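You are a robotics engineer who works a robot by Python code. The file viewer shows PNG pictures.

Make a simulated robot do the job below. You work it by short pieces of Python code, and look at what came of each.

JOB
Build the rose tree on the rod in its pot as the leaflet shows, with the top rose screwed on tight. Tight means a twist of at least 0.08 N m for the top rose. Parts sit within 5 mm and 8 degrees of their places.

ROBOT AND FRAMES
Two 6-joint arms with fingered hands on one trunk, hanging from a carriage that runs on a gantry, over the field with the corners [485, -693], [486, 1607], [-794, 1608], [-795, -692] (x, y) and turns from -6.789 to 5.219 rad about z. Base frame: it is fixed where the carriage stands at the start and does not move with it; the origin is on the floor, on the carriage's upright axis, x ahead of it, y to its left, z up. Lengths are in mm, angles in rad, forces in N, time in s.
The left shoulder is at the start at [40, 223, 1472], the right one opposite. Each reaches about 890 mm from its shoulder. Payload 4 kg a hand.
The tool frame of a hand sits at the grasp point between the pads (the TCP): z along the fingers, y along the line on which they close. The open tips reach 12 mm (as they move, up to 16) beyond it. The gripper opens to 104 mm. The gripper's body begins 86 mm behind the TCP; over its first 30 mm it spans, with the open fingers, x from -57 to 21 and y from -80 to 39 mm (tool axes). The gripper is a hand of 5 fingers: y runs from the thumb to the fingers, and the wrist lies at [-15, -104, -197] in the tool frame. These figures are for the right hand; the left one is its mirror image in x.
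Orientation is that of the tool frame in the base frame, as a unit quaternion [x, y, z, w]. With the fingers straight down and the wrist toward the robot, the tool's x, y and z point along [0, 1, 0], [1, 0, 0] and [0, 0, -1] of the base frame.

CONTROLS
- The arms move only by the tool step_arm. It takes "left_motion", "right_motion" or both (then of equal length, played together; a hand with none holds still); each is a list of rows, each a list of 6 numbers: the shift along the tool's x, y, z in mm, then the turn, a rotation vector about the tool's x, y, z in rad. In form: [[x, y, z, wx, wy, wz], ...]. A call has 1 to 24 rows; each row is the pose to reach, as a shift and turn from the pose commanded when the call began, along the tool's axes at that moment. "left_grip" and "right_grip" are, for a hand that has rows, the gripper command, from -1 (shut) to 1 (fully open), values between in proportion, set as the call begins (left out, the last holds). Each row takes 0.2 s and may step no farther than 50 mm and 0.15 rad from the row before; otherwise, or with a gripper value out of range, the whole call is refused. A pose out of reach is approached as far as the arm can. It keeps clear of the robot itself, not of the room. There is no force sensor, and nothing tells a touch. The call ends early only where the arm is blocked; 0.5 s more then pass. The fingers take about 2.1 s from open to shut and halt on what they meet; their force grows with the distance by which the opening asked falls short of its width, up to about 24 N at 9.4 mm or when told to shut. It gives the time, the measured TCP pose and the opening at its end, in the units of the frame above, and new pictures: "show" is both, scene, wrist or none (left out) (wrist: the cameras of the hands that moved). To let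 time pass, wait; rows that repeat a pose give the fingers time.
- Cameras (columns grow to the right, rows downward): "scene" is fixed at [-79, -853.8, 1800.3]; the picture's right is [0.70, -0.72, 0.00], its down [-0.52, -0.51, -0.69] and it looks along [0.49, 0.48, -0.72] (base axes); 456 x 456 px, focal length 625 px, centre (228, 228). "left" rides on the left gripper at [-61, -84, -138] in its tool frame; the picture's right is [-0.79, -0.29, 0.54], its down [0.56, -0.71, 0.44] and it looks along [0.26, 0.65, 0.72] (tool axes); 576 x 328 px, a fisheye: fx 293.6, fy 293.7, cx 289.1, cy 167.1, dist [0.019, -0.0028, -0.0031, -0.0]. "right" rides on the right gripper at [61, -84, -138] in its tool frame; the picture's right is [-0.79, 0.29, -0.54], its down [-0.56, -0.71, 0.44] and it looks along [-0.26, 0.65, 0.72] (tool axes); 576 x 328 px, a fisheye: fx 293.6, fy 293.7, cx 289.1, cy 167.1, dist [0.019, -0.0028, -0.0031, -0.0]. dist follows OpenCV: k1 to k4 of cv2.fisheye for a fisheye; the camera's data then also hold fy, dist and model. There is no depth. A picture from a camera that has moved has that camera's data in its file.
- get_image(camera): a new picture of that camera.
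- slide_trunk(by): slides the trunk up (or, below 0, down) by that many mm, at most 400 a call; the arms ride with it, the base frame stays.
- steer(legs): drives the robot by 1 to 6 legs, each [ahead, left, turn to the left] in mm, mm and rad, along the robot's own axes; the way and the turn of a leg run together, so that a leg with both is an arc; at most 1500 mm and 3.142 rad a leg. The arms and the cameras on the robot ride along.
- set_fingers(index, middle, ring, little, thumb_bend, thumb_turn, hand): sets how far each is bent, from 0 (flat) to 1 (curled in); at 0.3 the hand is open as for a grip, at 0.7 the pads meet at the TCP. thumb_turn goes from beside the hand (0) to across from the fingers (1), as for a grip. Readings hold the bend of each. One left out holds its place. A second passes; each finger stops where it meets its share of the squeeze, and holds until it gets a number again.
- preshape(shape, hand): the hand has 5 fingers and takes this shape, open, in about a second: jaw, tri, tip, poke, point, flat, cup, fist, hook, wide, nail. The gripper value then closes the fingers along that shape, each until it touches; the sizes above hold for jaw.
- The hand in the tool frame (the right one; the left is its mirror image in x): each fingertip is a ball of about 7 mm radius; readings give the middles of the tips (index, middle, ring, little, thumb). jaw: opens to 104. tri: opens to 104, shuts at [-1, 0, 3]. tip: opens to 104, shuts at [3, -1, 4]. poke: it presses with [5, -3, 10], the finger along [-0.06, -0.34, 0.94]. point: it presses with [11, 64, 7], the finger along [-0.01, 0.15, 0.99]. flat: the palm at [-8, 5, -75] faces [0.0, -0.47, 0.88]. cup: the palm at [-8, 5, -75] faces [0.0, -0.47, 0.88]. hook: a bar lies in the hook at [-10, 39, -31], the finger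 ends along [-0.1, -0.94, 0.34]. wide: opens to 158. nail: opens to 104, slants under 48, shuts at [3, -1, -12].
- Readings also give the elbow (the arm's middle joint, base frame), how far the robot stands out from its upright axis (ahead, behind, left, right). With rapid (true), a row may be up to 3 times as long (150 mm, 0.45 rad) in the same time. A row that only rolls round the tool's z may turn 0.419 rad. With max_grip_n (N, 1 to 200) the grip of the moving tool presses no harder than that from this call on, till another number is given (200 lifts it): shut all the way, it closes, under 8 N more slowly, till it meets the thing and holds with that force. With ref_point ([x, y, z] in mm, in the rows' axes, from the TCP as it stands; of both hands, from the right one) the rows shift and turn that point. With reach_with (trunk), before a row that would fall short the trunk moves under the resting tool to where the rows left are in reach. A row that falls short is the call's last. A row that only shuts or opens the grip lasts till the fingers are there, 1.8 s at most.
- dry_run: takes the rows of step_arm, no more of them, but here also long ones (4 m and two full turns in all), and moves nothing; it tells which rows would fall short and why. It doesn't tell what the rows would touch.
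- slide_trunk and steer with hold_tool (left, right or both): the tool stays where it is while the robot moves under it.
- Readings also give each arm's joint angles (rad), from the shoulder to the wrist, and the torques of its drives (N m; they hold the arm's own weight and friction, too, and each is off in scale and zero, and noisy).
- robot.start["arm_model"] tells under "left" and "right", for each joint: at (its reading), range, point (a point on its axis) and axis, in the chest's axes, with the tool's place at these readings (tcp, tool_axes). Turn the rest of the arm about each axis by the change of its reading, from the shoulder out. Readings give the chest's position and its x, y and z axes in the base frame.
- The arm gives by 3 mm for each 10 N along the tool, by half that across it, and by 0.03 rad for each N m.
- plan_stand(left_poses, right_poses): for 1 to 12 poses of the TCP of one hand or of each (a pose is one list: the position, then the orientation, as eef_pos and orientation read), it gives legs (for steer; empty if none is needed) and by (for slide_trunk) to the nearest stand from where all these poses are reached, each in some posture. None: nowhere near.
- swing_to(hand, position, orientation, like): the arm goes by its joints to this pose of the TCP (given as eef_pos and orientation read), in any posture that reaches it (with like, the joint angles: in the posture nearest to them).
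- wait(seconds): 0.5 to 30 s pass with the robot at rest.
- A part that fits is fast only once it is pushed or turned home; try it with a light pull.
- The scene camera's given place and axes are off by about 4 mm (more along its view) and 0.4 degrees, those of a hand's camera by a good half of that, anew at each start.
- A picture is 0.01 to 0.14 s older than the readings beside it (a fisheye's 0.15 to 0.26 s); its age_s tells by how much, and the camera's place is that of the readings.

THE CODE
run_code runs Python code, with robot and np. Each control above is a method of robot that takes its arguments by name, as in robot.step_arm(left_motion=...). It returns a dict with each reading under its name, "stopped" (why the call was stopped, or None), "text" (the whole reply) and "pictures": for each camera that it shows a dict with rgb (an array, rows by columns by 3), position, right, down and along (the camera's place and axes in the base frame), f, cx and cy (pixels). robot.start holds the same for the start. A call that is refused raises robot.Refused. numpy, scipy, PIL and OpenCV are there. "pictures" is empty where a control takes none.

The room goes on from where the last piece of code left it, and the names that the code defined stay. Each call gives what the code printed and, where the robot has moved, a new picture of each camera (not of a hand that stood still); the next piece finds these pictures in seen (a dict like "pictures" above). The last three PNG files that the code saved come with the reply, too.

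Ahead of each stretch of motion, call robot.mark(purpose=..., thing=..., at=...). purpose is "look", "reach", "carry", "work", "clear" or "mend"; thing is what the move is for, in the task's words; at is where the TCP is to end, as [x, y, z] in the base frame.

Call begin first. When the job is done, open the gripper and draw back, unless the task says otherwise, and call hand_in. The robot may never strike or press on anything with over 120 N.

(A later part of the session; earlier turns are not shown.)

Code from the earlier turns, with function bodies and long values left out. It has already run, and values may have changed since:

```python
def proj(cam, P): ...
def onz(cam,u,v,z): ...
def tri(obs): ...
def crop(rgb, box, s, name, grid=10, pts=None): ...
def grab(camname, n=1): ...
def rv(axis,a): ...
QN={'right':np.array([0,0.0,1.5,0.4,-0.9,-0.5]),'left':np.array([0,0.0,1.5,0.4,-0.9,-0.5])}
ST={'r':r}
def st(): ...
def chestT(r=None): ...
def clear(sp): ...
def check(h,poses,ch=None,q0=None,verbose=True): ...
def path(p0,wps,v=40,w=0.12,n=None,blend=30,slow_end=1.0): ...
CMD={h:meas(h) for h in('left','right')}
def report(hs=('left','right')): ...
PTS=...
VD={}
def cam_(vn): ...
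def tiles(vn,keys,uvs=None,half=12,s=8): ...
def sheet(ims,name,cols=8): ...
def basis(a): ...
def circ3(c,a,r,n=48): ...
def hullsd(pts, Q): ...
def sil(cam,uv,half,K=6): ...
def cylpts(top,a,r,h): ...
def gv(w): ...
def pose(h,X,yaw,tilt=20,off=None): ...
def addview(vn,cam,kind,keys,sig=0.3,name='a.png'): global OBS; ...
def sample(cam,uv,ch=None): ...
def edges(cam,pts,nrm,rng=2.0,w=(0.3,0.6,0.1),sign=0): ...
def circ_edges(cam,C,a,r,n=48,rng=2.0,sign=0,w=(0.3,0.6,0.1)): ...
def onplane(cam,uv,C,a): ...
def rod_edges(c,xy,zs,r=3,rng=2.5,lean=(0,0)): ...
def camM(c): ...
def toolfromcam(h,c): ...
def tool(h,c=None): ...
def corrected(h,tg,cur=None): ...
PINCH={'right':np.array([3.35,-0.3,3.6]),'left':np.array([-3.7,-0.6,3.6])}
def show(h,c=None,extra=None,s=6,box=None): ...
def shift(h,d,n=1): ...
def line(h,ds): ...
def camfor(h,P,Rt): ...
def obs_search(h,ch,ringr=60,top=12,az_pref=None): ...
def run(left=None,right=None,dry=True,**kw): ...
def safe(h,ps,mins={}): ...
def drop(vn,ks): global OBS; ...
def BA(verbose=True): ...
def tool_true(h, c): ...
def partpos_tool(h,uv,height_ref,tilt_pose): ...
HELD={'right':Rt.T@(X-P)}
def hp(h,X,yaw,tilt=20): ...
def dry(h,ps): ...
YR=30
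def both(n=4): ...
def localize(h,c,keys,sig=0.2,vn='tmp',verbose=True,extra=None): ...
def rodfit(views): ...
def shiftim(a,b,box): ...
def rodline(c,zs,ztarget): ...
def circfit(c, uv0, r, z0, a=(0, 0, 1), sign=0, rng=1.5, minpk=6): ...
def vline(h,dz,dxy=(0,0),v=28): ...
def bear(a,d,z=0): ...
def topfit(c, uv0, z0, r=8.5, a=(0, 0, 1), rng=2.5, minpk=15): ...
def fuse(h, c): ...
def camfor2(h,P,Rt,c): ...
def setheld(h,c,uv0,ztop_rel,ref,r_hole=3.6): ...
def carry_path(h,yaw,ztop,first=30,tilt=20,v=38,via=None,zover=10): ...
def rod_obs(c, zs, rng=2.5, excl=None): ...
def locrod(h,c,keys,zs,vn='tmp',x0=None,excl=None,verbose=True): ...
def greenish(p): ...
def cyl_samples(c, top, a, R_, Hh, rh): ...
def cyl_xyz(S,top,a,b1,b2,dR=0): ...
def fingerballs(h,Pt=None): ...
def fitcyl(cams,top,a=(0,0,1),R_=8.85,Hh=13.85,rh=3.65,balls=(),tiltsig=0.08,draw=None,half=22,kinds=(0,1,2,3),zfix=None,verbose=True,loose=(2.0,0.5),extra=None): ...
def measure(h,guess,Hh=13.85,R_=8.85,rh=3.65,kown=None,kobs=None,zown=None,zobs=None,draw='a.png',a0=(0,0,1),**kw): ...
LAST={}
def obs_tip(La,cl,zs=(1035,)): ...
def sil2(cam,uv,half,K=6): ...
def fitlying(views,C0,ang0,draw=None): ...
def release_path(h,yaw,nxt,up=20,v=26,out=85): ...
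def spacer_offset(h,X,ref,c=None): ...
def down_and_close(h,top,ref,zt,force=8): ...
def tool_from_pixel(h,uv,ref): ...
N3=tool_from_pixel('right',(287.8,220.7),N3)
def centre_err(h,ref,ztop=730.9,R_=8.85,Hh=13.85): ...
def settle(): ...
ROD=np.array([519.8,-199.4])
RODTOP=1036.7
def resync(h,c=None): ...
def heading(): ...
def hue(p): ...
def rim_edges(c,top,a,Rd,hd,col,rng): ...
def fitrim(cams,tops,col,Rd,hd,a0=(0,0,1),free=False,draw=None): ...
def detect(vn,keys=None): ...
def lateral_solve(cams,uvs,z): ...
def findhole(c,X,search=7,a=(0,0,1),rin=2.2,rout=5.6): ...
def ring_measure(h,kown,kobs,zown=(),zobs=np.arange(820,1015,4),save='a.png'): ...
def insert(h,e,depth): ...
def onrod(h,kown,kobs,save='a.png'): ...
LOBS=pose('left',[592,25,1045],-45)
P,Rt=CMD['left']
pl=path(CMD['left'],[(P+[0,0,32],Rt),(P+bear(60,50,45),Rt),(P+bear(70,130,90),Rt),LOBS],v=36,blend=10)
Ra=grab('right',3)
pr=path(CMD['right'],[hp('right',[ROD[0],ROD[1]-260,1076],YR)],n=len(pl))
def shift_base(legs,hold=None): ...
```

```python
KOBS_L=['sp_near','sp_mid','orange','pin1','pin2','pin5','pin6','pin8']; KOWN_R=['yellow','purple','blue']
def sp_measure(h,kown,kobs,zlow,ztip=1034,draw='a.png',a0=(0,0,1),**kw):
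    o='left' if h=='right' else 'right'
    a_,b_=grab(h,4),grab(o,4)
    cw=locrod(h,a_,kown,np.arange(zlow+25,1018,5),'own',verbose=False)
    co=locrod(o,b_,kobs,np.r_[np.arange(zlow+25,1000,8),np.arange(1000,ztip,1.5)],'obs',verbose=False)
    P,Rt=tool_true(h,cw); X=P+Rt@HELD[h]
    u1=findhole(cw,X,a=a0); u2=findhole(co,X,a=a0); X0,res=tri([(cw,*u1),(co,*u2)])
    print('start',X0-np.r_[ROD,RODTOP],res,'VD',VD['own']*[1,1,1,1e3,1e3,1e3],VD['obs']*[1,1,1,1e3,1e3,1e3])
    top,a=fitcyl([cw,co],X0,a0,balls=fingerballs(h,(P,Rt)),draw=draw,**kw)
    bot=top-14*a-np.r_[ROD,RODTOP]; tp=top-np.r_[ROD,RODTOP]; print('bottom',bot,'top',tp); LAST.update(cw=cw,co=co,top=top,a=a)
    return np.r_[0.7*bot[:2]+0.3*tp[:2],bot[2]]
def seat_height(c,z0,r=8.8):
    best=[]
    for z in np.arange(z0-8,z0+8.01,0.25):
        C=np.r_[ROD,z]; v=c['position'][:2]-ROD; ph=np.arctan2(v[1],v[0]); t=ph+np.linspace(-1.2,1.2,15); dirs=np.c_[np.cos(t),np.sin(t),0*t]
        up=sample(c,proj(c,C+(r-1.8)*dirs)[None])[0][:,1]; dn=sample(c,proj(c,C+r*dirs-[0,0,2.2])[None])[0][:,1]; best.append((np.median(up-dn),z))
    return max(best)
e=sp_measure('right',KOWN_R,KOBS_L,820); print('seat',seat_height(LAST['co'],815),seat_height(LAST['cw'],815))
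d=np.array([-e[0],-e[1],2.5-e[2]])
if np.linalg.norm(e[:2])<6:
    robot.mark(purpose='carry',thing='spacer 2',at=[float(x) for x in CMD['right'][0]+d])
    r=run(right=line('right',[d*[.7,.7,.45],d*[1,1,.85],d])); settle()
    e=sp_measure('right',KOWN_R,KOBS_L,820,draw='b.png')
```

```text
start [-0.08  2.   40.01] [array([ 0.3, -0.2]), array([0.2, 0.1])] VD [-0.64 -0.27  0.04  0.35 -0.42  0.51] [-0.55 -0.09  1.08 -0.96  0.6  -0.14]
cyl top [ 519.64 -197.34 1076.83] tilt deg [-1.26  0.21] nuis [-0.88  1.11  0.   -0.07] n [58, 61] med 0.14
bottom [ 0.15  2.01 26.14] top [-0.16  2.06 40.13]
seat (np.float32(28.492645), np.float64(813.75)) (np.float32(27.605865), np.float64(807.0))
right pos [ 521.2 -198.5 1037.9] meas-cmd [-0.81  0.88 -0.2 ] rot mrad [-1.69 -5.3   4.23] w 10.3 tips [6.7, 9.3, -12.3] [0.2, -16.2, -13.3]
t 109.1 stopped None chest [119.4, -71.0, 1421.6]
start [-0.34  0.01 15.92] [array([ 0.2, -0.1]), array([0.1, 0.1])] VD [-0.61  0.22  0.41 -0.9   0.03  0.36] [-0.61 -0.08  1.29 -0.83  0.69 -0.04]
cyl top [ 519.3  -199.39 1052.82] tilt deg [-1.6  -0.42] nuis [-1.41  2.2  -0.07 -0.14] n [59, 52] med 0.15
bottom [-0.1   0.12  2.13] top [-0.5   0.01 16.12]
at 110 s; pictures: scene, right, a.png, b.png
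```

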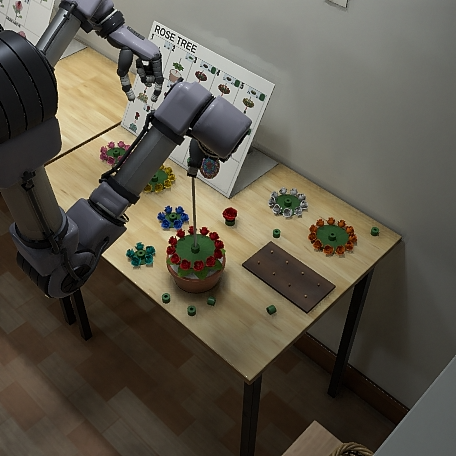

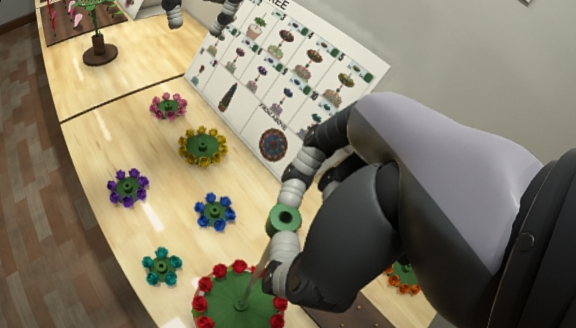

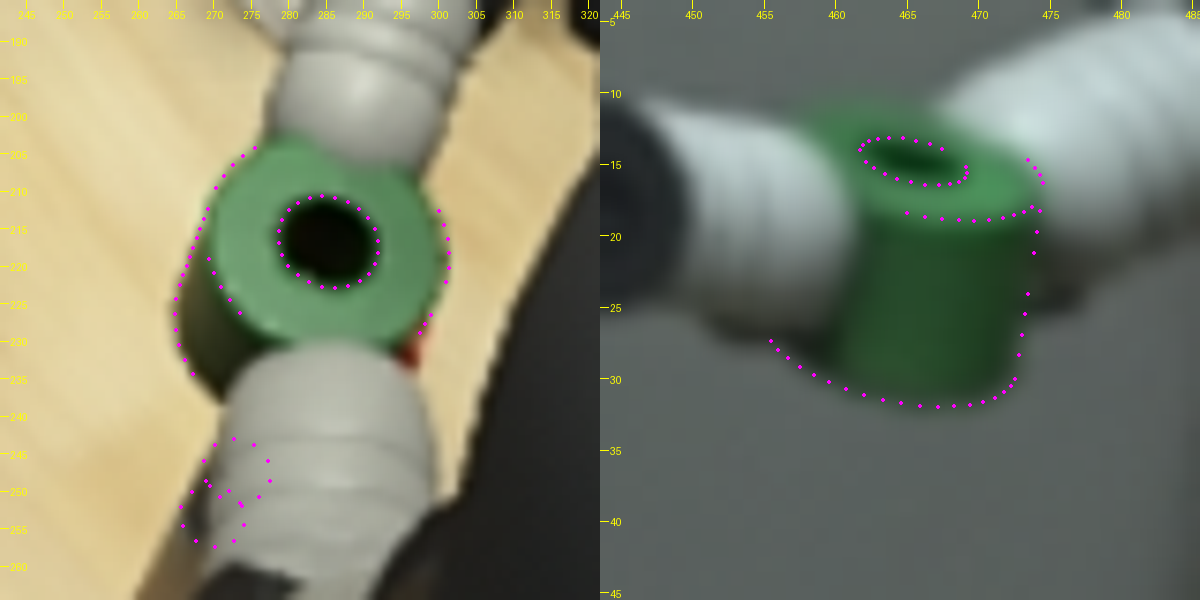

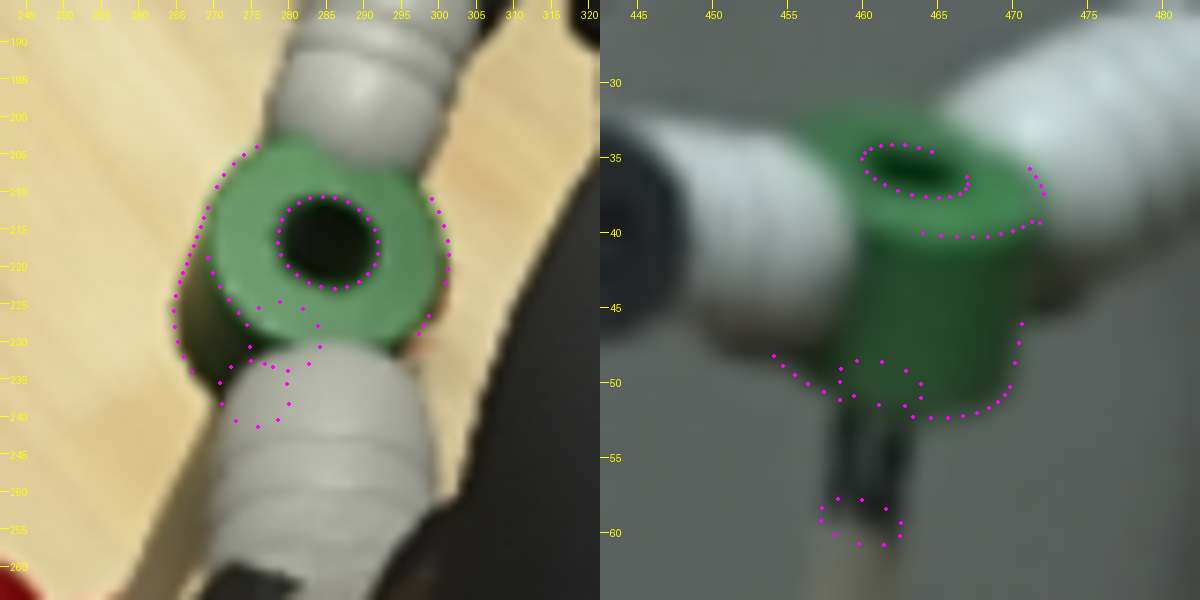

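```python
def entered(h,rad=3.0):
    c=grab(h,2); cc=camfor2(h,np.zeros(3),np.eye(3),c); u0=proj(cc,HELD[h])
    P,Rt,cw=fuse(h,c); X=P+Rt@HELD[h]
    uu,rr=circfit(cw,u0,3.6,X[2],sign=1)
    q=proj(cw,np.concatenate([circ3(onz(cw,*u0,X[2]),[0,0,1],r_,16) for r_ in(0.7,1.5,2.3,2.9)])); p=sample(c,q[None])[0]
    nb=int((p.min(1)>75).sum()); print('hole pixel moved',uu-u0,'bright samples',nb)
    return nb>=5,c
def thread(h,e,ztop_end,depth=11,dxy=(0,0)):
    insert(h,e,depth); ok,c=entered(h); im=show(h,c,s=4)
    if ok:
        ztop=RODTOP+e[2]+14-depth
        r=run(**{h:vline(h,ztop_end-ztop,dxy,v=32)}); settle()
    else: im.save('c.png')
    return ok
robot.mark(purpose='carry',thing='spacer 2',at=[float(ROD[0]),float(ROD[1]),819])
ok=thread('right',e,833,dxy=(0.2,-0.3))
if ok: X=onrod('right',[],KOBS_L)
```

```text
right pos [ 521.6 -198.7 1027.2] meas-cmd [-0.63  0.76  0.1 ] rot mrad [-1.69 -5.3   4.23] w 10.3 tips [6.7, 9.3, -12.3] [0.2, -16.2, -13.3]
t 110.7 stopped None chest [119.4, -71.0, 1421.6]
hole pixel moved [-0.11  0.1 ] bright samples 17
right pos [ 522.  -199.6  819.1] meas-cmd [-0.43  0.16  0.82] rot mrad [-0.53 -3.29  3.42] w 10.3 tips [6.7, 9.3, -12.3] [1.0, -15.3, -13.2]
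t 113.2 stopped None chest [119.4, -71.0, 1421.7]
held at [ 520.18 -199.94  832.75] off [ 0.38 -0.54] tip deflection px -0.23 [7.92, -0.79, -0.02, 7.51, -0.21, 0.37, -0.07]
at 114 s; pictures: scene, right, a.png
```

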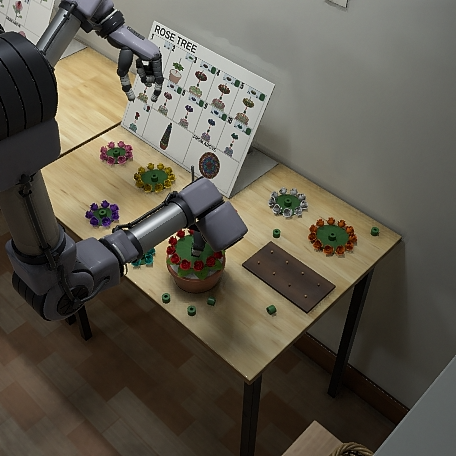

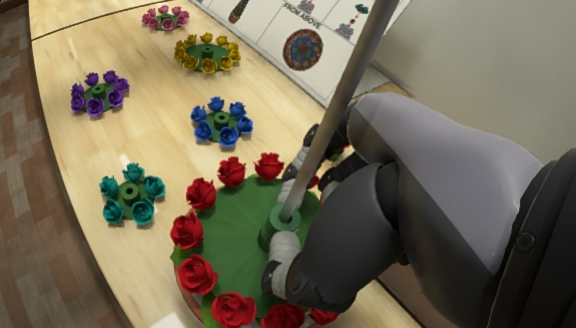

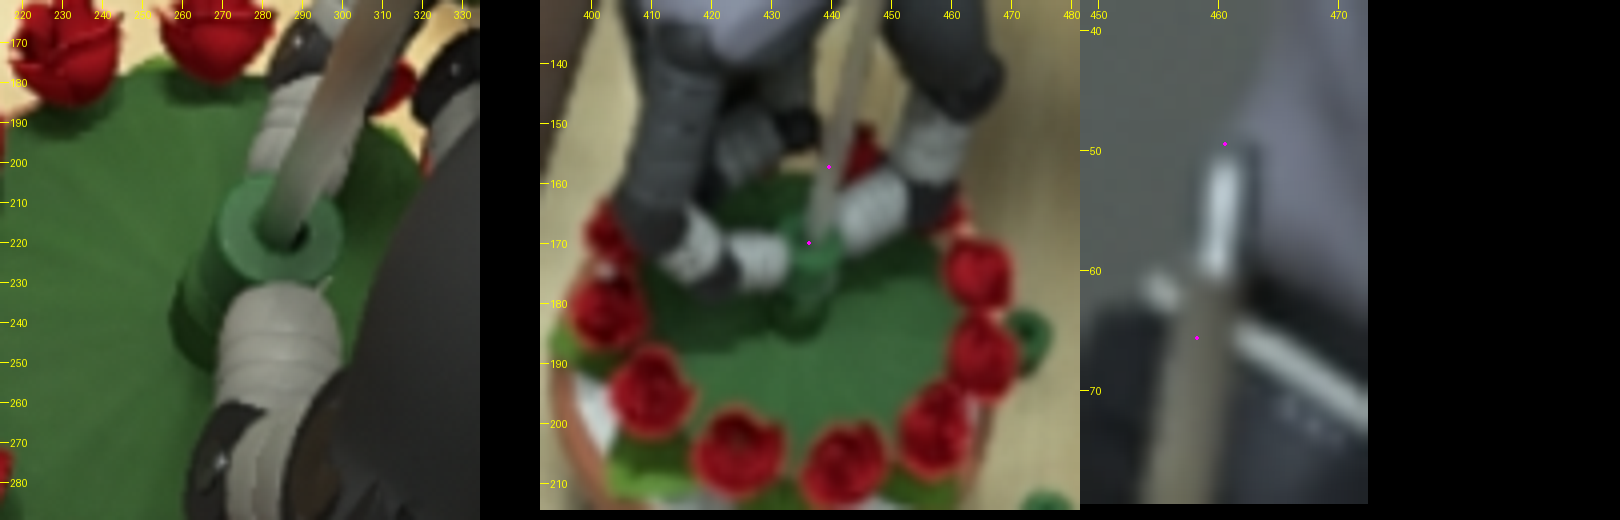

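```python
STACK=[(65,789),(61,822),(9,830)]
DX=215
PINCH['right']=PINCH['left']*[-1,1,1]
chC=(chestT()[0]+[DX,0,0],np.eye(3))
for h,X,yaws in (('right',PTS['orange'],(-10,0,10)),('left',PTS['yellow'],(-15,-30))):
    for y in yaws:
        ps=[pose(h,[X[0],X[1],z],y) for z in (860,800,731)]; print(h,y,end=' '); check(h,ps,chC,QN[h])
robot.mark(purpose='clear',thing='spacer 2',at=[605,-346,860])
r=run(right=line('right',[(0,0,0)]),right_grip=gv(31))
pr=release_path('right',YR,[pose('right',[PTS['orange'][0]-DX,PTS['orange'][1],850],0)],v=30,up=22)
pl=path(CMD['left'],[pose('left',[PTS['yellow'][0]-DX,PTS['yellow'][1],850],-20)],n=len(pr))
safe('right',pr,dict(rod=3)); safe('left',pl)
r=run(left=pl,right=pr)
robot.mark(purpose='reach',thing='orange rose ring (right hand), yellow rose ring (left hand)',at=[820,-346,850])
ST['r']=robot.preshape(shape='tip',hand='right')
shift_base([[DX,0,0]])
```

```text
right -10 right n 3 ikerr 0.0 margin 0.52 dq 0.73 {'rod': 100, 'stack': 161, 'table': 28, 'leaflet': 236, 'wall': 82} q [ 0.12  0.12  1.05  0.56 -0.51 -0.08]
right 0 right n 3 ikerr 0.0 margin 0.56 dq 0.52 {'rod': 113, 'stack': 178, 'table': 28, 'leaflet': 250, 'wall': 79} q [ 0.17  0.16  1.    0.78 -0.62 -0.38]
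right 10 right n 3 ikerr 0.0 margin 0.60 dq 0.40 {'rod': 125, 'stack': 189, 'table': 28, 'leaflet': 253, 'wall': 74} q [ 0.25  0.2   0.9   0.94 -0.72 -0.64]
left -15 left n 3 ikerr 0.0 margin 0.42 dq 0.49 {'rod': 295, 'stack': 244, 'table': 28, 'leaflet': 58, 'wall': 227} q [-0.26  0.03  1.49  0.69 -0.75 -0.53]
left -30 left n 3 ikerr 0.0 margin 0.47 dq 0.45 {'rod': 316, 'stack': 260, 'table': 28, 'leaflet': 47, 'wall': 213} q [-0.18  0.07  1.43  0.81 -0.93 -0.77]
right pos [ 521.9 -199.7  819.1] meas-cmd [-0.53  0.06  0.82] rot mrad [-1.69 -5.3   4.23] w 31.5 tips [7.8, 22.3, -11.9] [1.7, -23.9, -12.5]
t 115.4 stopped None chest [119.5, -71.1, 1421.6]
right n 10 ikerr 0.0 margin 0.34 dq 0.11 {'rod': 14, 'stack': 21, 'table': 125, 'leaflet': 252, 'wall': 294} q [ 0.01  0.21  1.56  0.56 -0.92 -0.01]
left n 10 ikerr 0.0 margin 0.19 dq 0.11 {'rod': 217, 'stack': 226, 'table': 147, 'leaflet': 260, 'wall': 282} q [-0.36  0.05  1.95  0.58 -1.09 -0.34]
left pos [448.8 104.1 853.7] meas-cmd [ 0.16 -1.42  1.51] rot mrad [-7.17  1.48 -1.59] w 30.7 tips [-7.9, 23.4, 4.9] [-0.4, -24.2, 3.1]
right pos [ 605.7 -349.3  851.3] meas-cmd [ 0.29  0.12 -0.89] rot mrad [-2.26 -0.74  4.18] w 31.5 tips [7.8, 22.3, -11.9] [1.7, -23.9, -12.5]
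t 117.9 stopped None chest [119.4, -71.0, 1421.6]
steer None [332.7, -71.6, 1422.4] 0.0011 []
left pos [663.6 105.8 853. ] meas-cmd [-0.25  0.63 -0.69] rot mrad [-5.76  2.89 -2.24] w 30.7 tips [-7.9, 23.4, 4.9] [-0.4, -24.2, 3.1]
right pos [ 821.6 -349.3  854.2] meas-cmd [-0.24 -0.78 -0.25] rot mrad [-2.26 -1.23  5.46] w 94.9 tips [10.6, 58.8, 2.9] [0.2, -60.3, 1.9]
t 121.4 stopped None chest [333.0, -71.6, 1422.3]
at 122 s; pictures: scene, right, left
```

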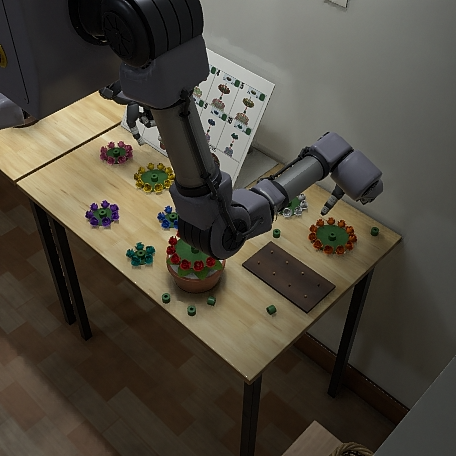

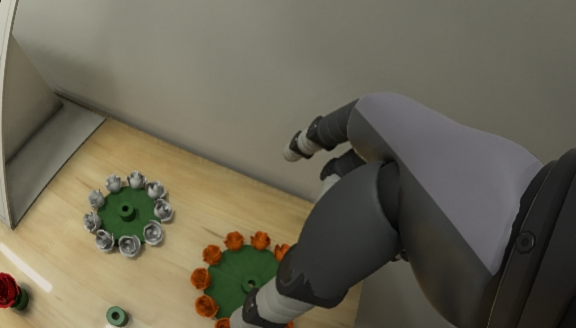

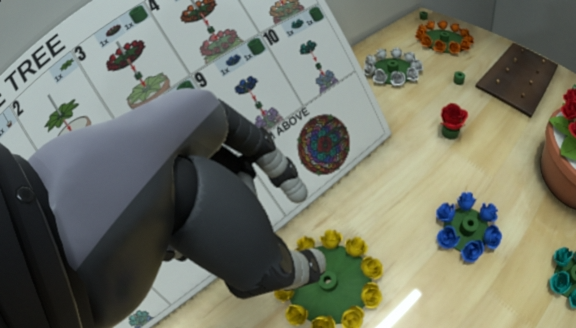

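```python
import inspect
cs=grab('scene',3); cl=grab('left',3); cr=grab('right',3)
from PIL import Image
Image.fromarray(cs['rgb']).resize((912,912),Image.LANCZOS).save('a.png')
Image.fromarray(cl['rgb']).resize((1152,656),Image.LANCZOS).save('b.png')
Image.fromarray(cr['rgb']).resize((1152,656),Image.LANCZOS).save('c.png')
```

```text
at 124 s; pictures: a.png, b.png, c.png
```

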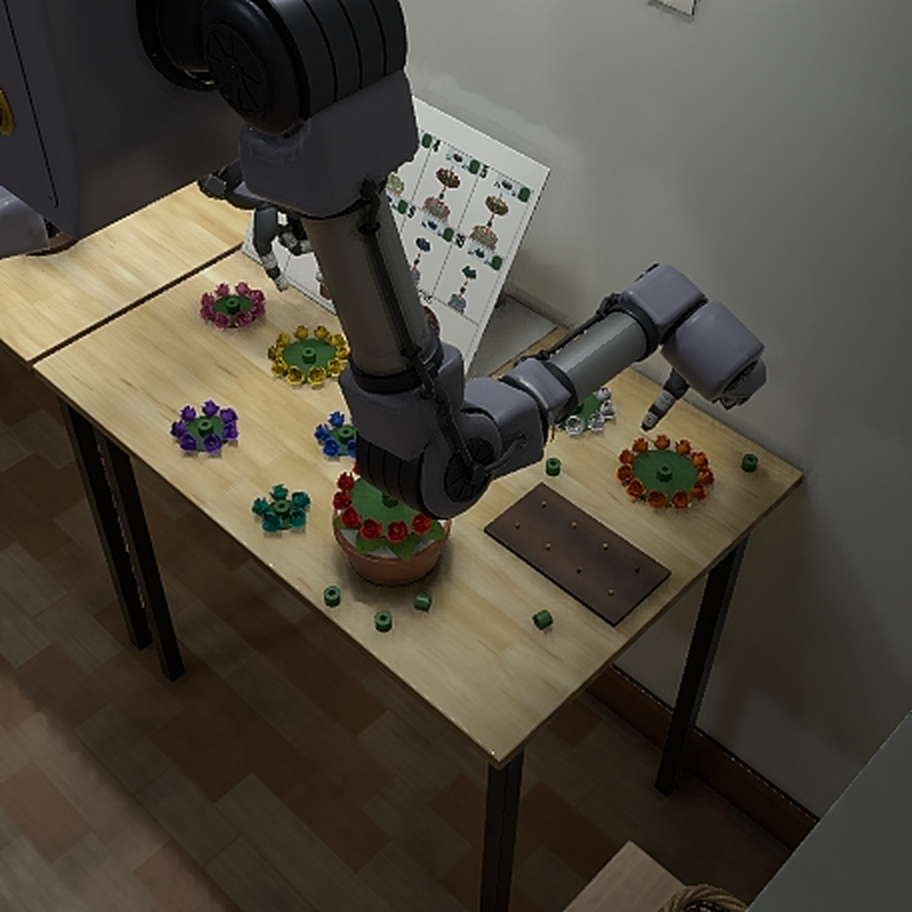

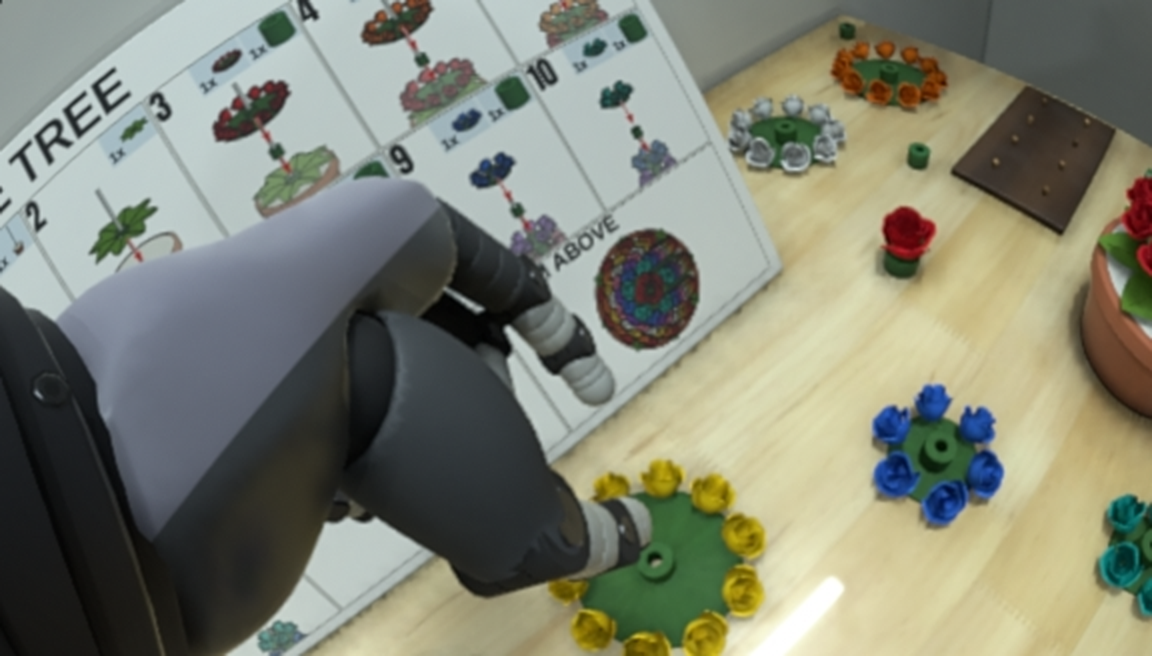

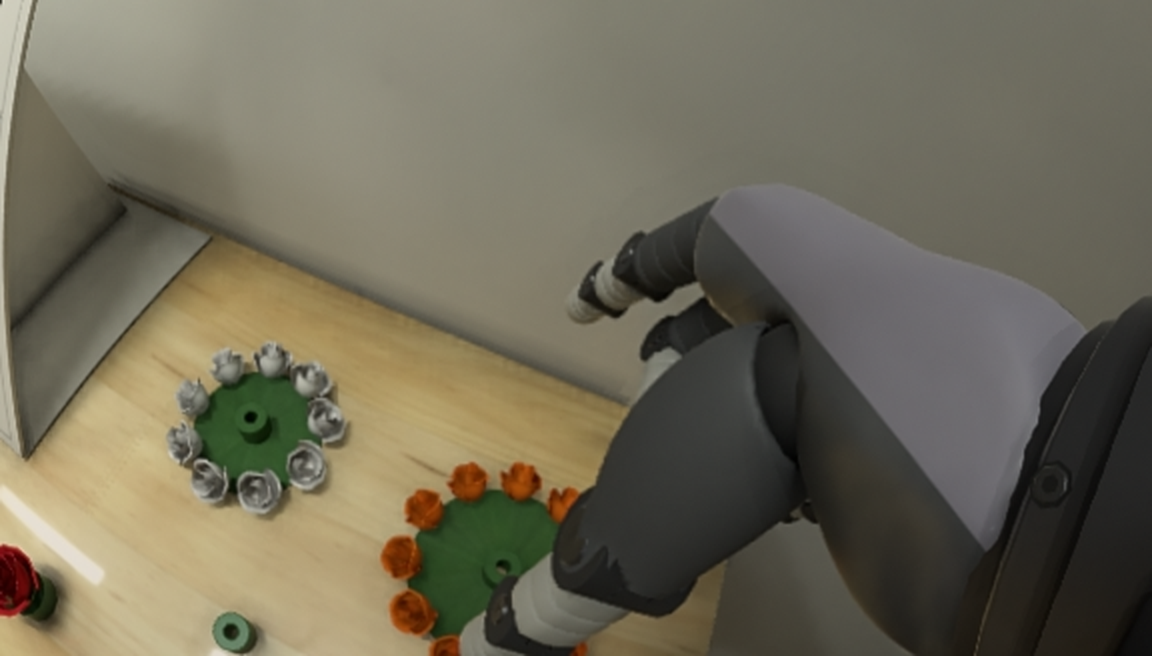

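```python
r=st(); print(r['text'][:2500])
for h,c,k in(('left',cl,'yellow'),('right',cr,'orange')):
    P,Rt,cc=fuse(h,c); u=findhole(cc,PTS[k]); print(k,PTS[k],onz(cc,*u,733.5),P,CMD[h][0])
```

```text
time: 121.4
left_eef_pos: [663.6, 105.8, 853.0]
left_orientation: [0.806, 0.564, -0.145, 0.101]
left_gripper_width: 30.7
left_shape: tip
left_bend: [0.57, 0.93, 0.95, 0.96, 0.58, 1.0]
left_fingertips: [[-7.9, 23.4, 4.9], [9.9, -4.6, -48.1], [26.0, -7.2, -55.6], [42.1, -10.6, -62.5], [-0.4, -24.2, 3.1]]
left_joint angles: [-0.353, 0.051, 0.0, 1.946, 0.592, -1.093, -0.344]
left_joint torques: [2.62, -1.03, 0.97, 6.38, -0.22, 0.55, 0.2]
left_elbow: [282.9, 170.1, 1088.7]
right_eef_pos: [821.6, -349.3, 854.2]
right_orientation: [0.694, 0.699, 0.122, -0.122]
right_gripper_width: 94.9
right_shape: tip
right_bend: [0.31, 0.93, 0.95, 0.96, 0.33, 0.98]
right_fingertips: [[10.6, 58.8, 2.9], [-9.6, -3.8, -47.1], [-26.4, -7.1, -55.0], [-41.9, -9.3, -62.4], [0.2, -60.3, 1.9]]
right_joint angles: [0.012, 0.206, 0.0, 1.555, 0.56, -0.923, -0.01]
right_joint torques: [9.63, 4.82, -0.01, 7.49, -0.55, 0.68, -0.05]
right_elbow: [405.6, -366.3, 1084.0]
trunk travel left (down, up): [-595.0, 205.0]
robot x, y, heading: [332.9, -74.6, 0.003]
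stands out: [554.0, 106.0, 343.0, 408.0]
chest position: [333.0, -71.6, 1422.3]
chest axes: [[1.0, 0.0011, 0.0], [-0.0011, 1.0, 0.0], [0.0, 0.0, 1.0]]
yellow [661.6  102.25 733.5 ] [662.87 100.89 733.5 ] [663.85 105.18 853.69] [663.85 105.17 853.69]
orange [ 819.62 -345.64  733.46] [ 819.74 -347.55  733.5 ] [ 821.85 -348.53  854.45] [ 821.84 -348.52  854.45]
at 124 s; pictures: none, as the robot has not moved
```

```python
XY={'left':np.array([662.87,100.89]),'right':np.array([819.74,-347.55])}; YW={'left':-20,'right':0}
robot.mark(purpose='reach',thing='orange rose ring and yellow rose ring',at=[819.7,-347.5,730])
ps={}
for h in XY:
    ps[h]=path(CMD[h],[pose(h,np.r_[XY[h],758],YW[h])],n=7)
    print(check(h,ps[h])[2])
r=run(left=ps['left'],right=ps['right'],left_grip=gv(26),right_grip=gv(26)); settle()
E={}
for h in XY:
    E[h]=centre_err(h,PINCH[h],733.5,9.0,12)
print(st()['left_fingertips'],st()['right_fingertips'])
sheet([show(h,E[h][2],np.array([b for b,_ in fingerballs(h,fuse(h,E[h][2])[:2])])[[0,3]],s=4,box=(190,150,380,328)) for h in XY],'a.png')
```

```text
left n 7 ikerr 0.0 margin 0.44 dq 0.07 {'rod': 301, 'stack': 257, 'table': 55, 'leaflet': 68, 'wall': 221} q [-0.26  0.04  1.59  0.69 -0.87 -0.54]
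{'rod': np.float64(300.82167358822767), 'stack': np.float64(257.13730670622783), 'table': np.float64(55.18149435573321), 'leaflet': np.float64(67.73835002863915), 'wall': np.float64(220.73216013314993)}
right n 7 ikerr 0.0 margin 0.57 dq 0.08 {'rod': 119, 'stack': 189, 'table': 55, 'leaflet': 256, 'wall': 77} q [ 0.12  0.17  1.15  0.7  -0.68 -0.26]
{'rod': np.float64(119.29787472822696), 'stack': np.float64(188.50391408249817), 'table': np.float64(55.18149435573321), 'leaflet': np.float64(256.4088402598073), 'wall': np.float64(77.25974608530794)}
left pos [665.4 104.1 759.5] meas-cmd [ 0.5  -0.07 -0.69] rot mrad [-5.76  2.9  -0.74] w 26.2 tips [-7.0, 19.3, 3.9] [0.0, -20.1, 3.1]
right pos [ 819.7 -351.4  759.5] meas-cmd [-0.83 -0.07 -0.69] rot mrad [ 0.52 -0.74  4.18] w 27.5 tips [7.1, 18.1, 3.5] [0.3, -22.5, 3.8]
t 126.3 stopped None chest [333.1, -71.5, 1422.4]
pinch [662.94 100.6  757.11] err [ -3.07   2.96 -23.61] lateral 1.72 along -3.90 pix [308.27 247.19]
pinch [ 820.14 -347.61  757.64] err [ -1.07  -0.   -24.14] lateral 0.00 along -1.07 pix [266.8  243.37]
[[-7.0, 19.3, 3.9], [9.9, -4.6, -48.1], [26.0, -7.2, -55.6], [42.0, -10.0, -61.8], [0.0, -20.1, 3.1]] [[6.7, 20.1, 3.0], [-9.6, -3.8, -47.1], [-25.2, -6.5, -56.3], [-41.8, -10.3, -62.2], [0.0, -20.9, 3.1]]
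at 127 s; pictures: scene, right, left, a.png
```

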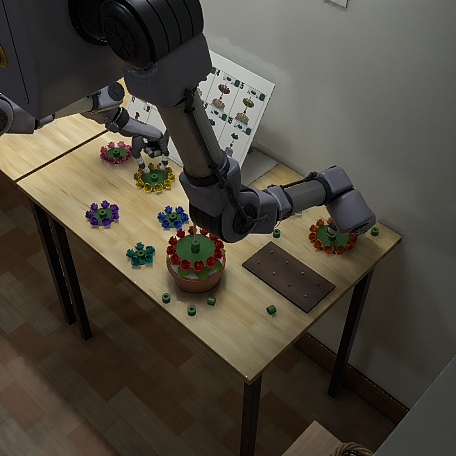

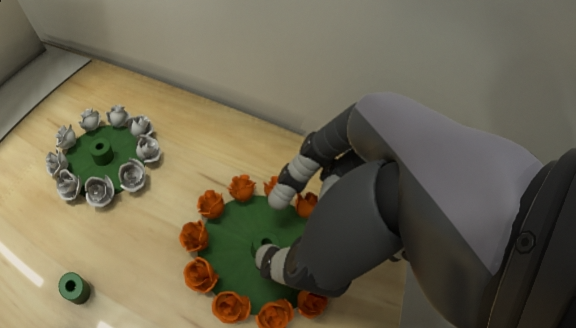

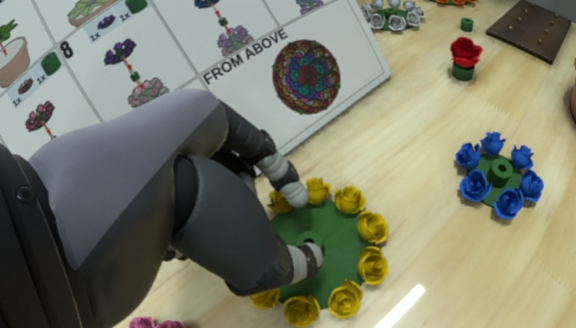

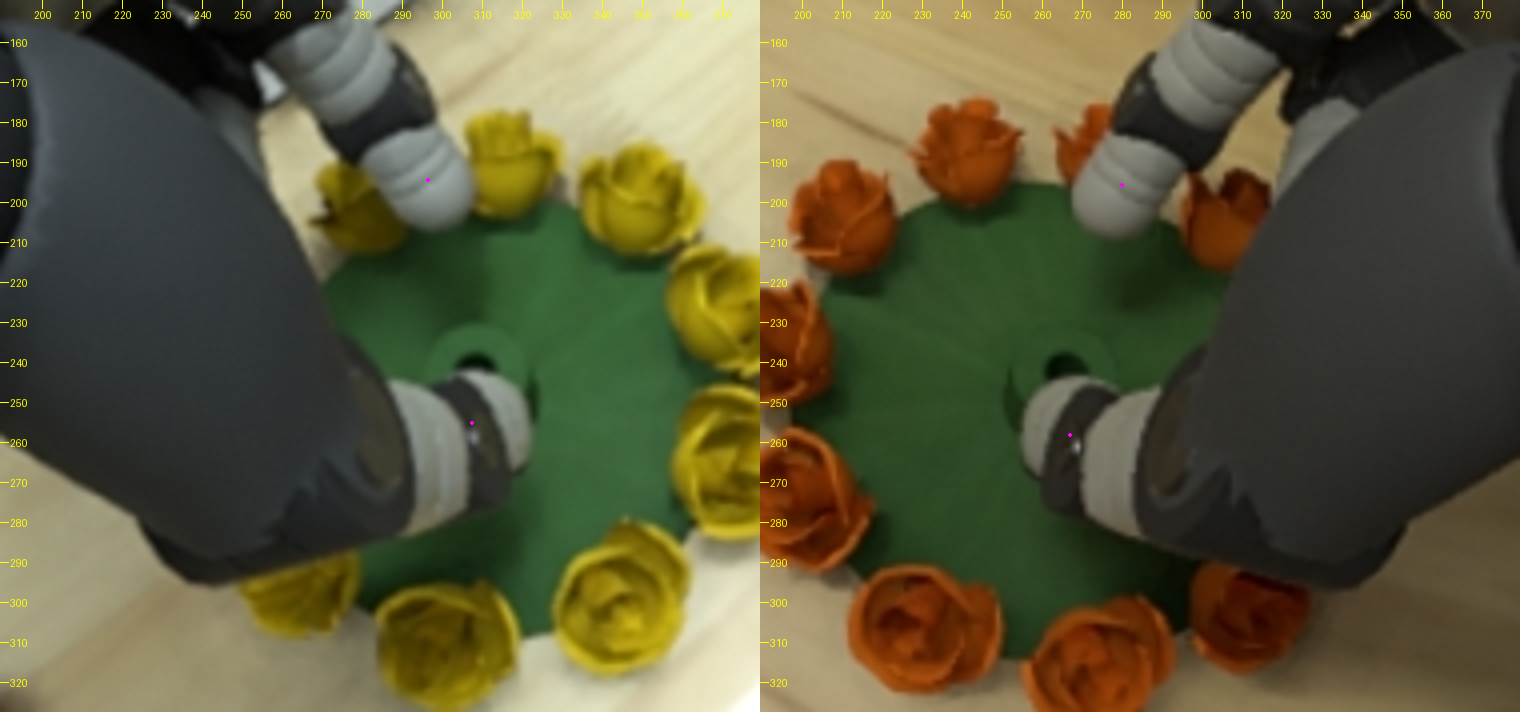

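```python
for h,uv in(('left',(308.5,242.3)),('right',(265.8,242.3))):
    c=E[h][2]; P,Rt,cc=fuse(h,c); n=P+Rt@PINCH[h]; X=onz(cc,*uv,733.5); print(h,X,X-n)
    ex=np.r_[circ3(X,[0,0,1],9,24),circ3(X,[0,0,1],3.65,12)]
    globals()['im_'+h]=crop(c['rgb'],(uv[0]-25,uv[1]-25,uv[0]+25,uv[1]+25),12,None,10,proj(cc,ex)-.5)
sheet([im_left,im_right],'a.png')
```

```text
left [662.44 101.27 733.5 ] [ -0.51   0.67 -23.61]
right [ 819.52 -346.74  733.5 ] [ -0.63   0.87 -24.14]
at 127 s; pictures: a.png
```

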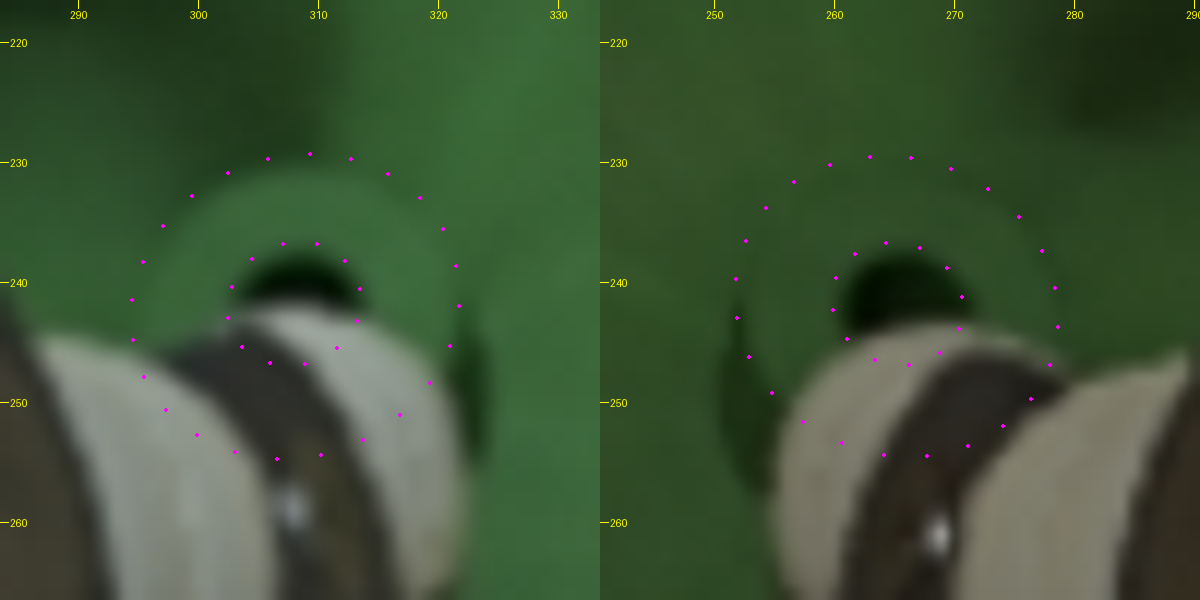

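```python
ps={}
for h,uv in(('left',(309.0,243.2)),('right',(266.6,243.2))):
    c=E[h][2]; P,Rt,cc=fuse(h,c); n=P+Rt@PINCH[h]; X=onz(cc,*uv,733.5); d=np.r_[(X-n)[:2],732.3-n[2]]; print(h,d)
    ps[h]=line(h,[d*[1,1,.4],d*[1,1,.82],d])
r=run(left=ps['left'],right=ps['right']); settle()
for h in XY:
    E[h]=centre_err(h,PINCH[h],733.5,9.0,12)
sheet([show(h,E[h][2],np.array([b for b,_ in fingerballs(h,fuse(h,E[h][2])[:2])])[[0,3]],s=7,box=(250,165,350,285) if h=='left' else (228,165,328,285)) for h in XY],'a.png')
```

```text
left [ -1.23   0.84 -24.81]
right [ -1.02   0.16 -25.34]
left pos [663.3 104.7 734.7] meas-cmd [-0.37 -0.31 -0.68] rot mrad [-6.89  4.51 -0.94] w 26.2 tips [-7.0, 19.3, 3.9] [0.0, -20.1, 3.1]
right pos [ 819.2 -352.   734.9] meas-cmd [-0.31 -0.84  0.05] rot mrad [-2.26 -1.23  6.96] w 25.3 tips [6.9, 18.9, 4.5] [0.0, -20.9, 3.1]
t 127.8 stopped None chest [333.1, -71.6, 1422.4]
pinch [661.02 101.35 732.88] err [0.65 0.05 0.61] lateral 0.27 along 0.59 pix [300.62 224.17]
pinch [ 818.91 -347.67  732.86] err [0.02 0.18 0.63] lateral 0.18 along 0.02 pix [274.53 225.54]
at 128 s; pictures: scene, right, left, a.png
```

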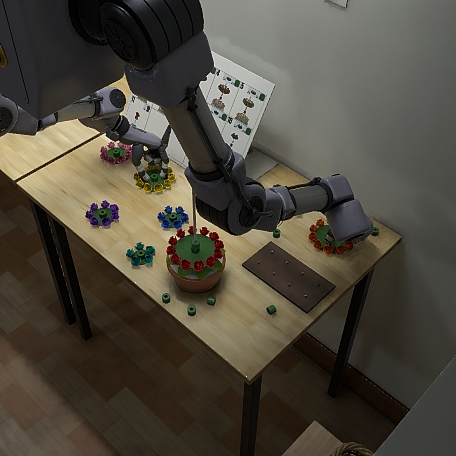

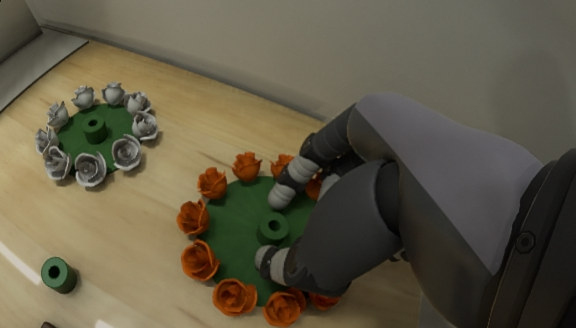

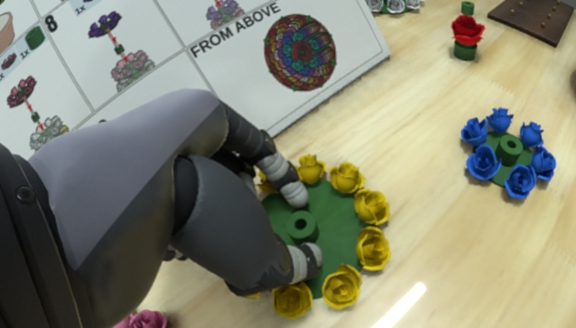

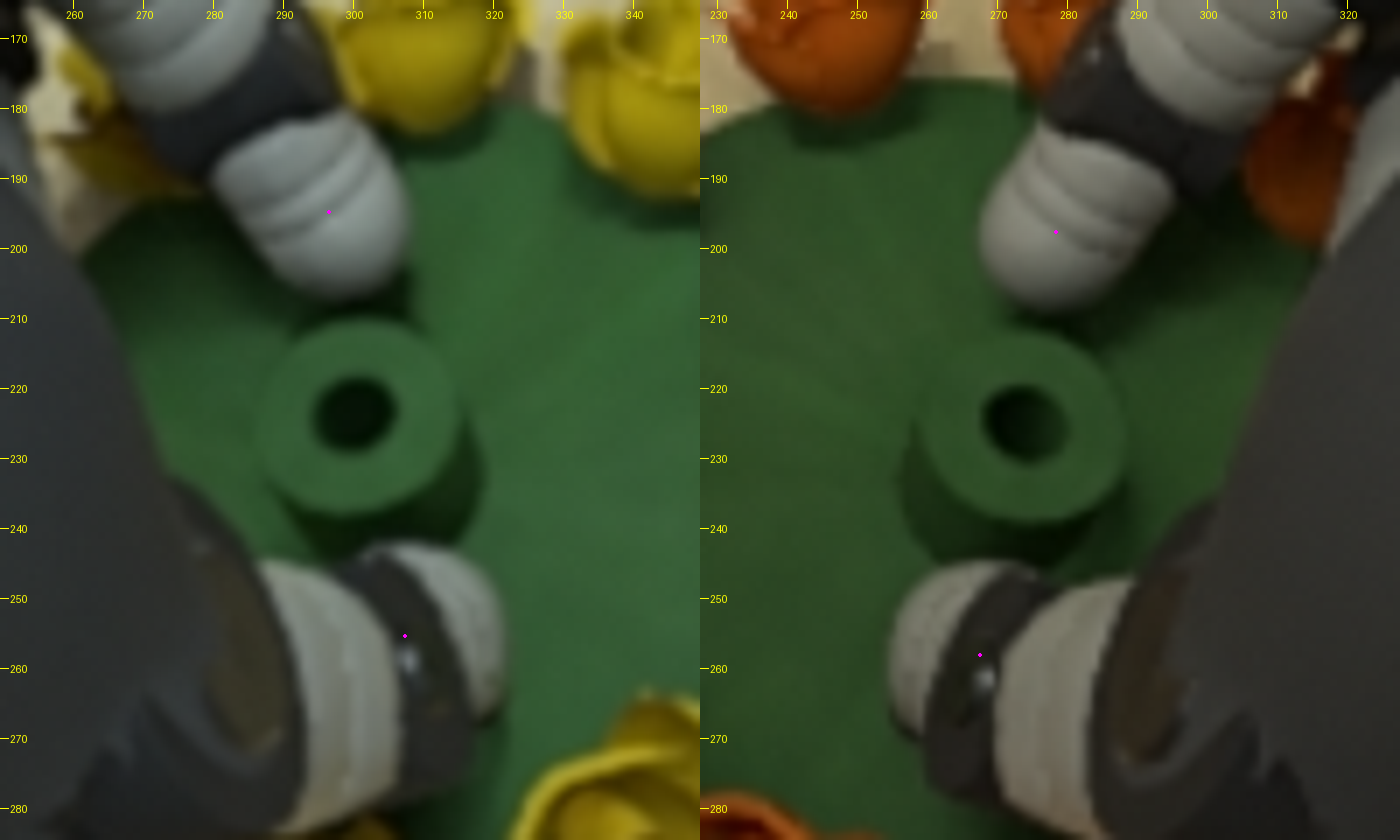

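```python
ps={}
for h,tgt in(('left',(301.9,223.7)),('right',(274.4,224.9))):
    c=E[h][2]; P,Rt,cc=fuse(h,c); n=P+Rt@PINCH[h]; X=n+E[h][0]; dz=732.0-n[2]
    d=np.r_[(X-onz(cc,*tgt,733.5-dz))[:2],dz]; print(h,d)
    ps[h]=line(h,[d])
r=run(left=ps['left'],right=ps['right'])
r=run(left=line('left',[[0,0,0]]),right=line('right',[[0,0,0]]),left_grip=-1,right_grip=-1,max_grip_n=8); settle()
C2={h:grab(h,3) for h in XY}
print(st()['left_gripper_width'],st()['right_gripper_width'],st()['left_fingertips'],st()['right_fingertips'])
sheet([show(h,C2[h],None,s=7,box=(250,165,350,285) if h=='left' else (228,165,328,285)) for h in XY],'a.png')
```

```text
left [ 0.76  0.59 -0.88]
right [ 0.1  -0.23 -0.86]
left pos [663.6 103.7 734.4] meas-cmd [-0.84 -1.89 -0.1 ] rot mrad [-7.37  1.77 -0.46] w 26.2 tips [-7.0, 19.3, 3.9] [-0.4, -21.5, 3.0]
right pos [ 819.1 -353.3  735. ] meas-cmd [-0.52 -1.91  1.01] rot mrad [-3.65  3.44  4.92] w 25.4 tips [6.9, 18.9, 4.5] [0.4, -20.8, 3.0]
t 129.0 stopped None chest [333.2, -71.7, 1422.3]
left pos [663.9 104.7 735.2] meas-cmd [-0.54 -0.89  0.7 ] rot mrad [-5.76  2.9  -0.74] w 12.6 tips [-6.1, 12.5, 4.5] [-0.2, -15.9, 3.3]
right pos [ 820.9 -352.3  734.8] meas-cmd [ 1.28 -0.91  0.81] rot mrad [-3.65  0.66  4.42] w 12.3 tips [7.7, 13.3, 4.7] [0.8, -13.1, 3.1]
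t 131.4 stopped None chest [333.2, -71.6, 1422.3]
12.6 11.5 [[-6.1, 12.5, 4.5], [10.6, -2.8, -54.4], [26.8, -5.8, -62.1], [41.4, -8.5, -68.5], [-0.2, -15.9, 3.3]] [[7.7, 13.3, 4.7], [-9.8, -3.4, -59.3], [-26.0, -4.0, -65.8], [-43.2, -6.6, -70.7], [0.8, -13.1, 3.1]]
at 132 s; pictures: scene, right, left, a.png
```

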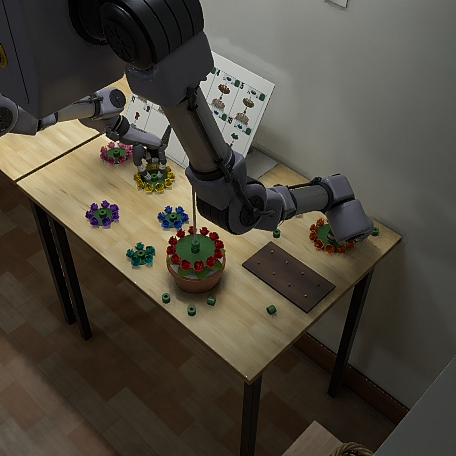

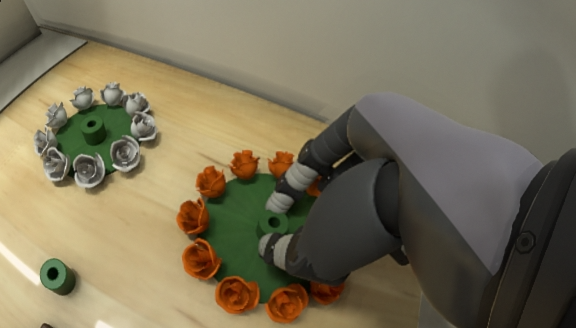

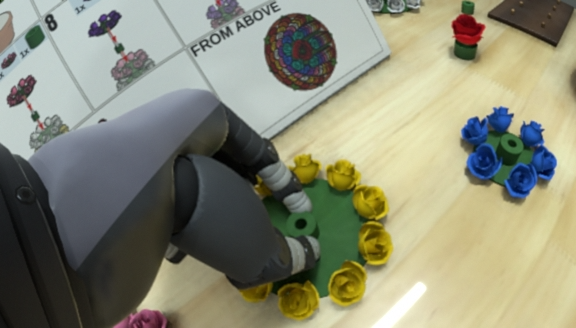

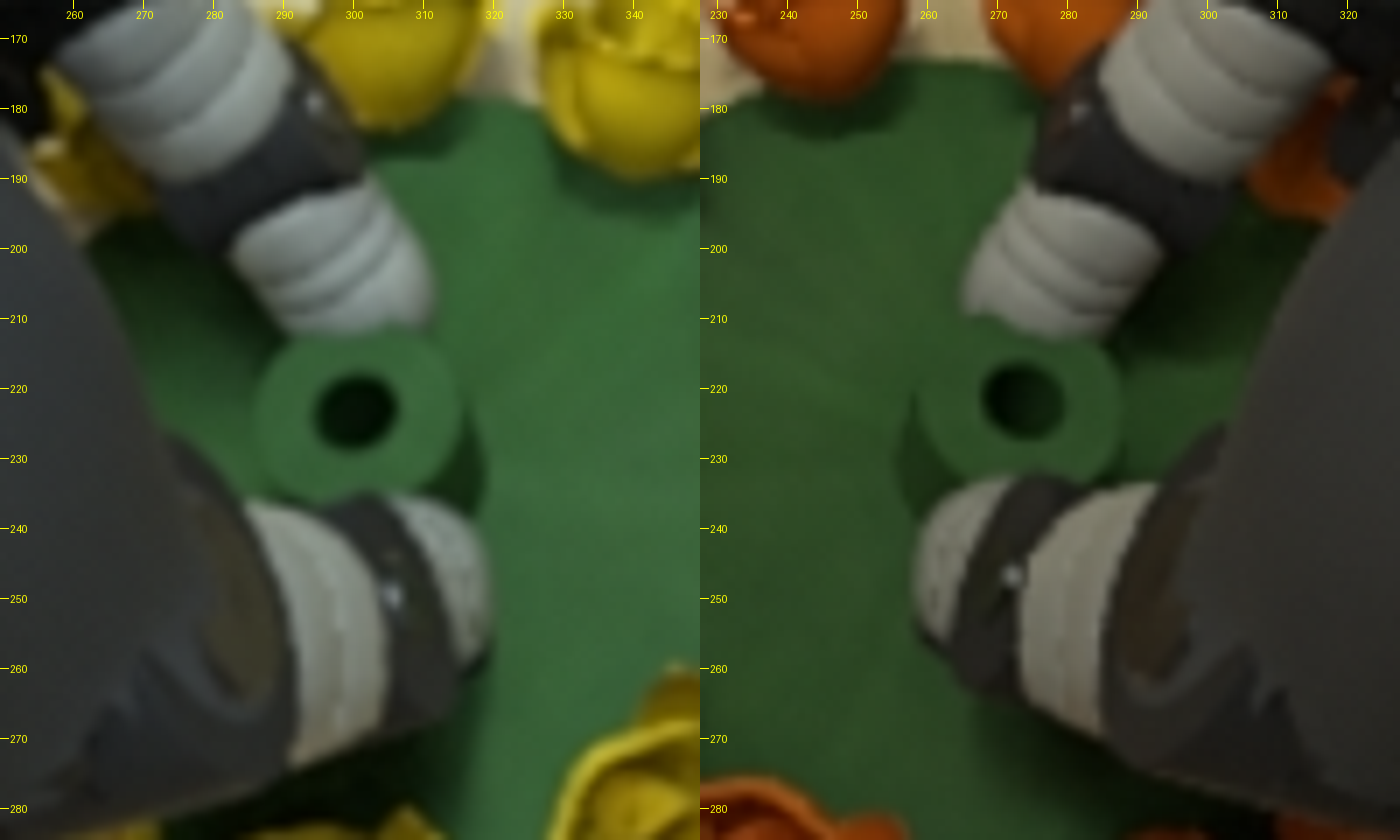

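```python
UV={}
for h,uv0 in(('left',(300.8,224)),('right',(274.1,222.3))):
    P,Rt,cc=fuse(h,C2[h]); uv,rr=circfit(cc,uv0,3.6,733.5,sign=1); HELD[h]=Rt.T@(onz(cc,*uv,733.5)-P); UV[h]=uv; print(h,uv,rr,HELD[h])
robot.mark(purpose='carry',thing='orange rose ring and yellow rose ring',at=[519.8,-199.4,1076])
ds=[[0,0,z] for z in(4,12,24,38,46)]
r=run(left=line('left',ds),right=line('right',ds)); settle()
C3={h:grab(h,3) for h in XY}
for h,col,Rd in(('left','yellow',46),('right','orange',50)):
    P,Rt,cc=fuse(h,C3[h]); X=P+Rt@HELD[h]; print(h,circfit(cc,UV[h],3.6,X[2],sign=1),st()[h+'_gripper_width'])
sheet([show(h,c,None,s=3,box=(220,140,410,328) if h=='left' else (168,140,358,328)) for h in XY for c in(C2[h],C3[h])][:2],'a.png')
sheet([show(h,c,None,s=3,box=(220,140,410,328) if h=='left' else (168,140,358,328)) for h in XY for c in(C2[h],C3[h])][2:],'b.png')
```

```text
left [300.81 223.93] 3.4385793795551374 [-3.07 -0.35  2.31]
right [274.27 222.37] 3.571109128417099 [4.3  0.62 2.2 ]
left pos [662.1 105.4 781.8] meas-cmd [-2.34 -0.19  1.3 ] rot mrad [-5.76  2.9  -0.74] w 12.5 tips [-6.1, 12.5, 4.5] [-0.1, -15.7, 3.5]
right pos [ 819.1 -351.5  778.5] meas-cmd [-0.52 -0.11 -1.49] rot mrad [-3.65 -2.13  3.93] w 10.7 tips [6.4, 11.7, 4.1] [-0.6, -13.7, 3.7]
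t 133.4 stopped None chest [333.1, -71.5, 1422.3]
left (array([301.  , 224.26]), np.float64(3.4772004899884434)) 12.5
right (array([274.01, 224.99]), np.float64(3.5795355929358212)) 10.7
at 134 s; pictures: scene, right, left, a.png, b.png
```

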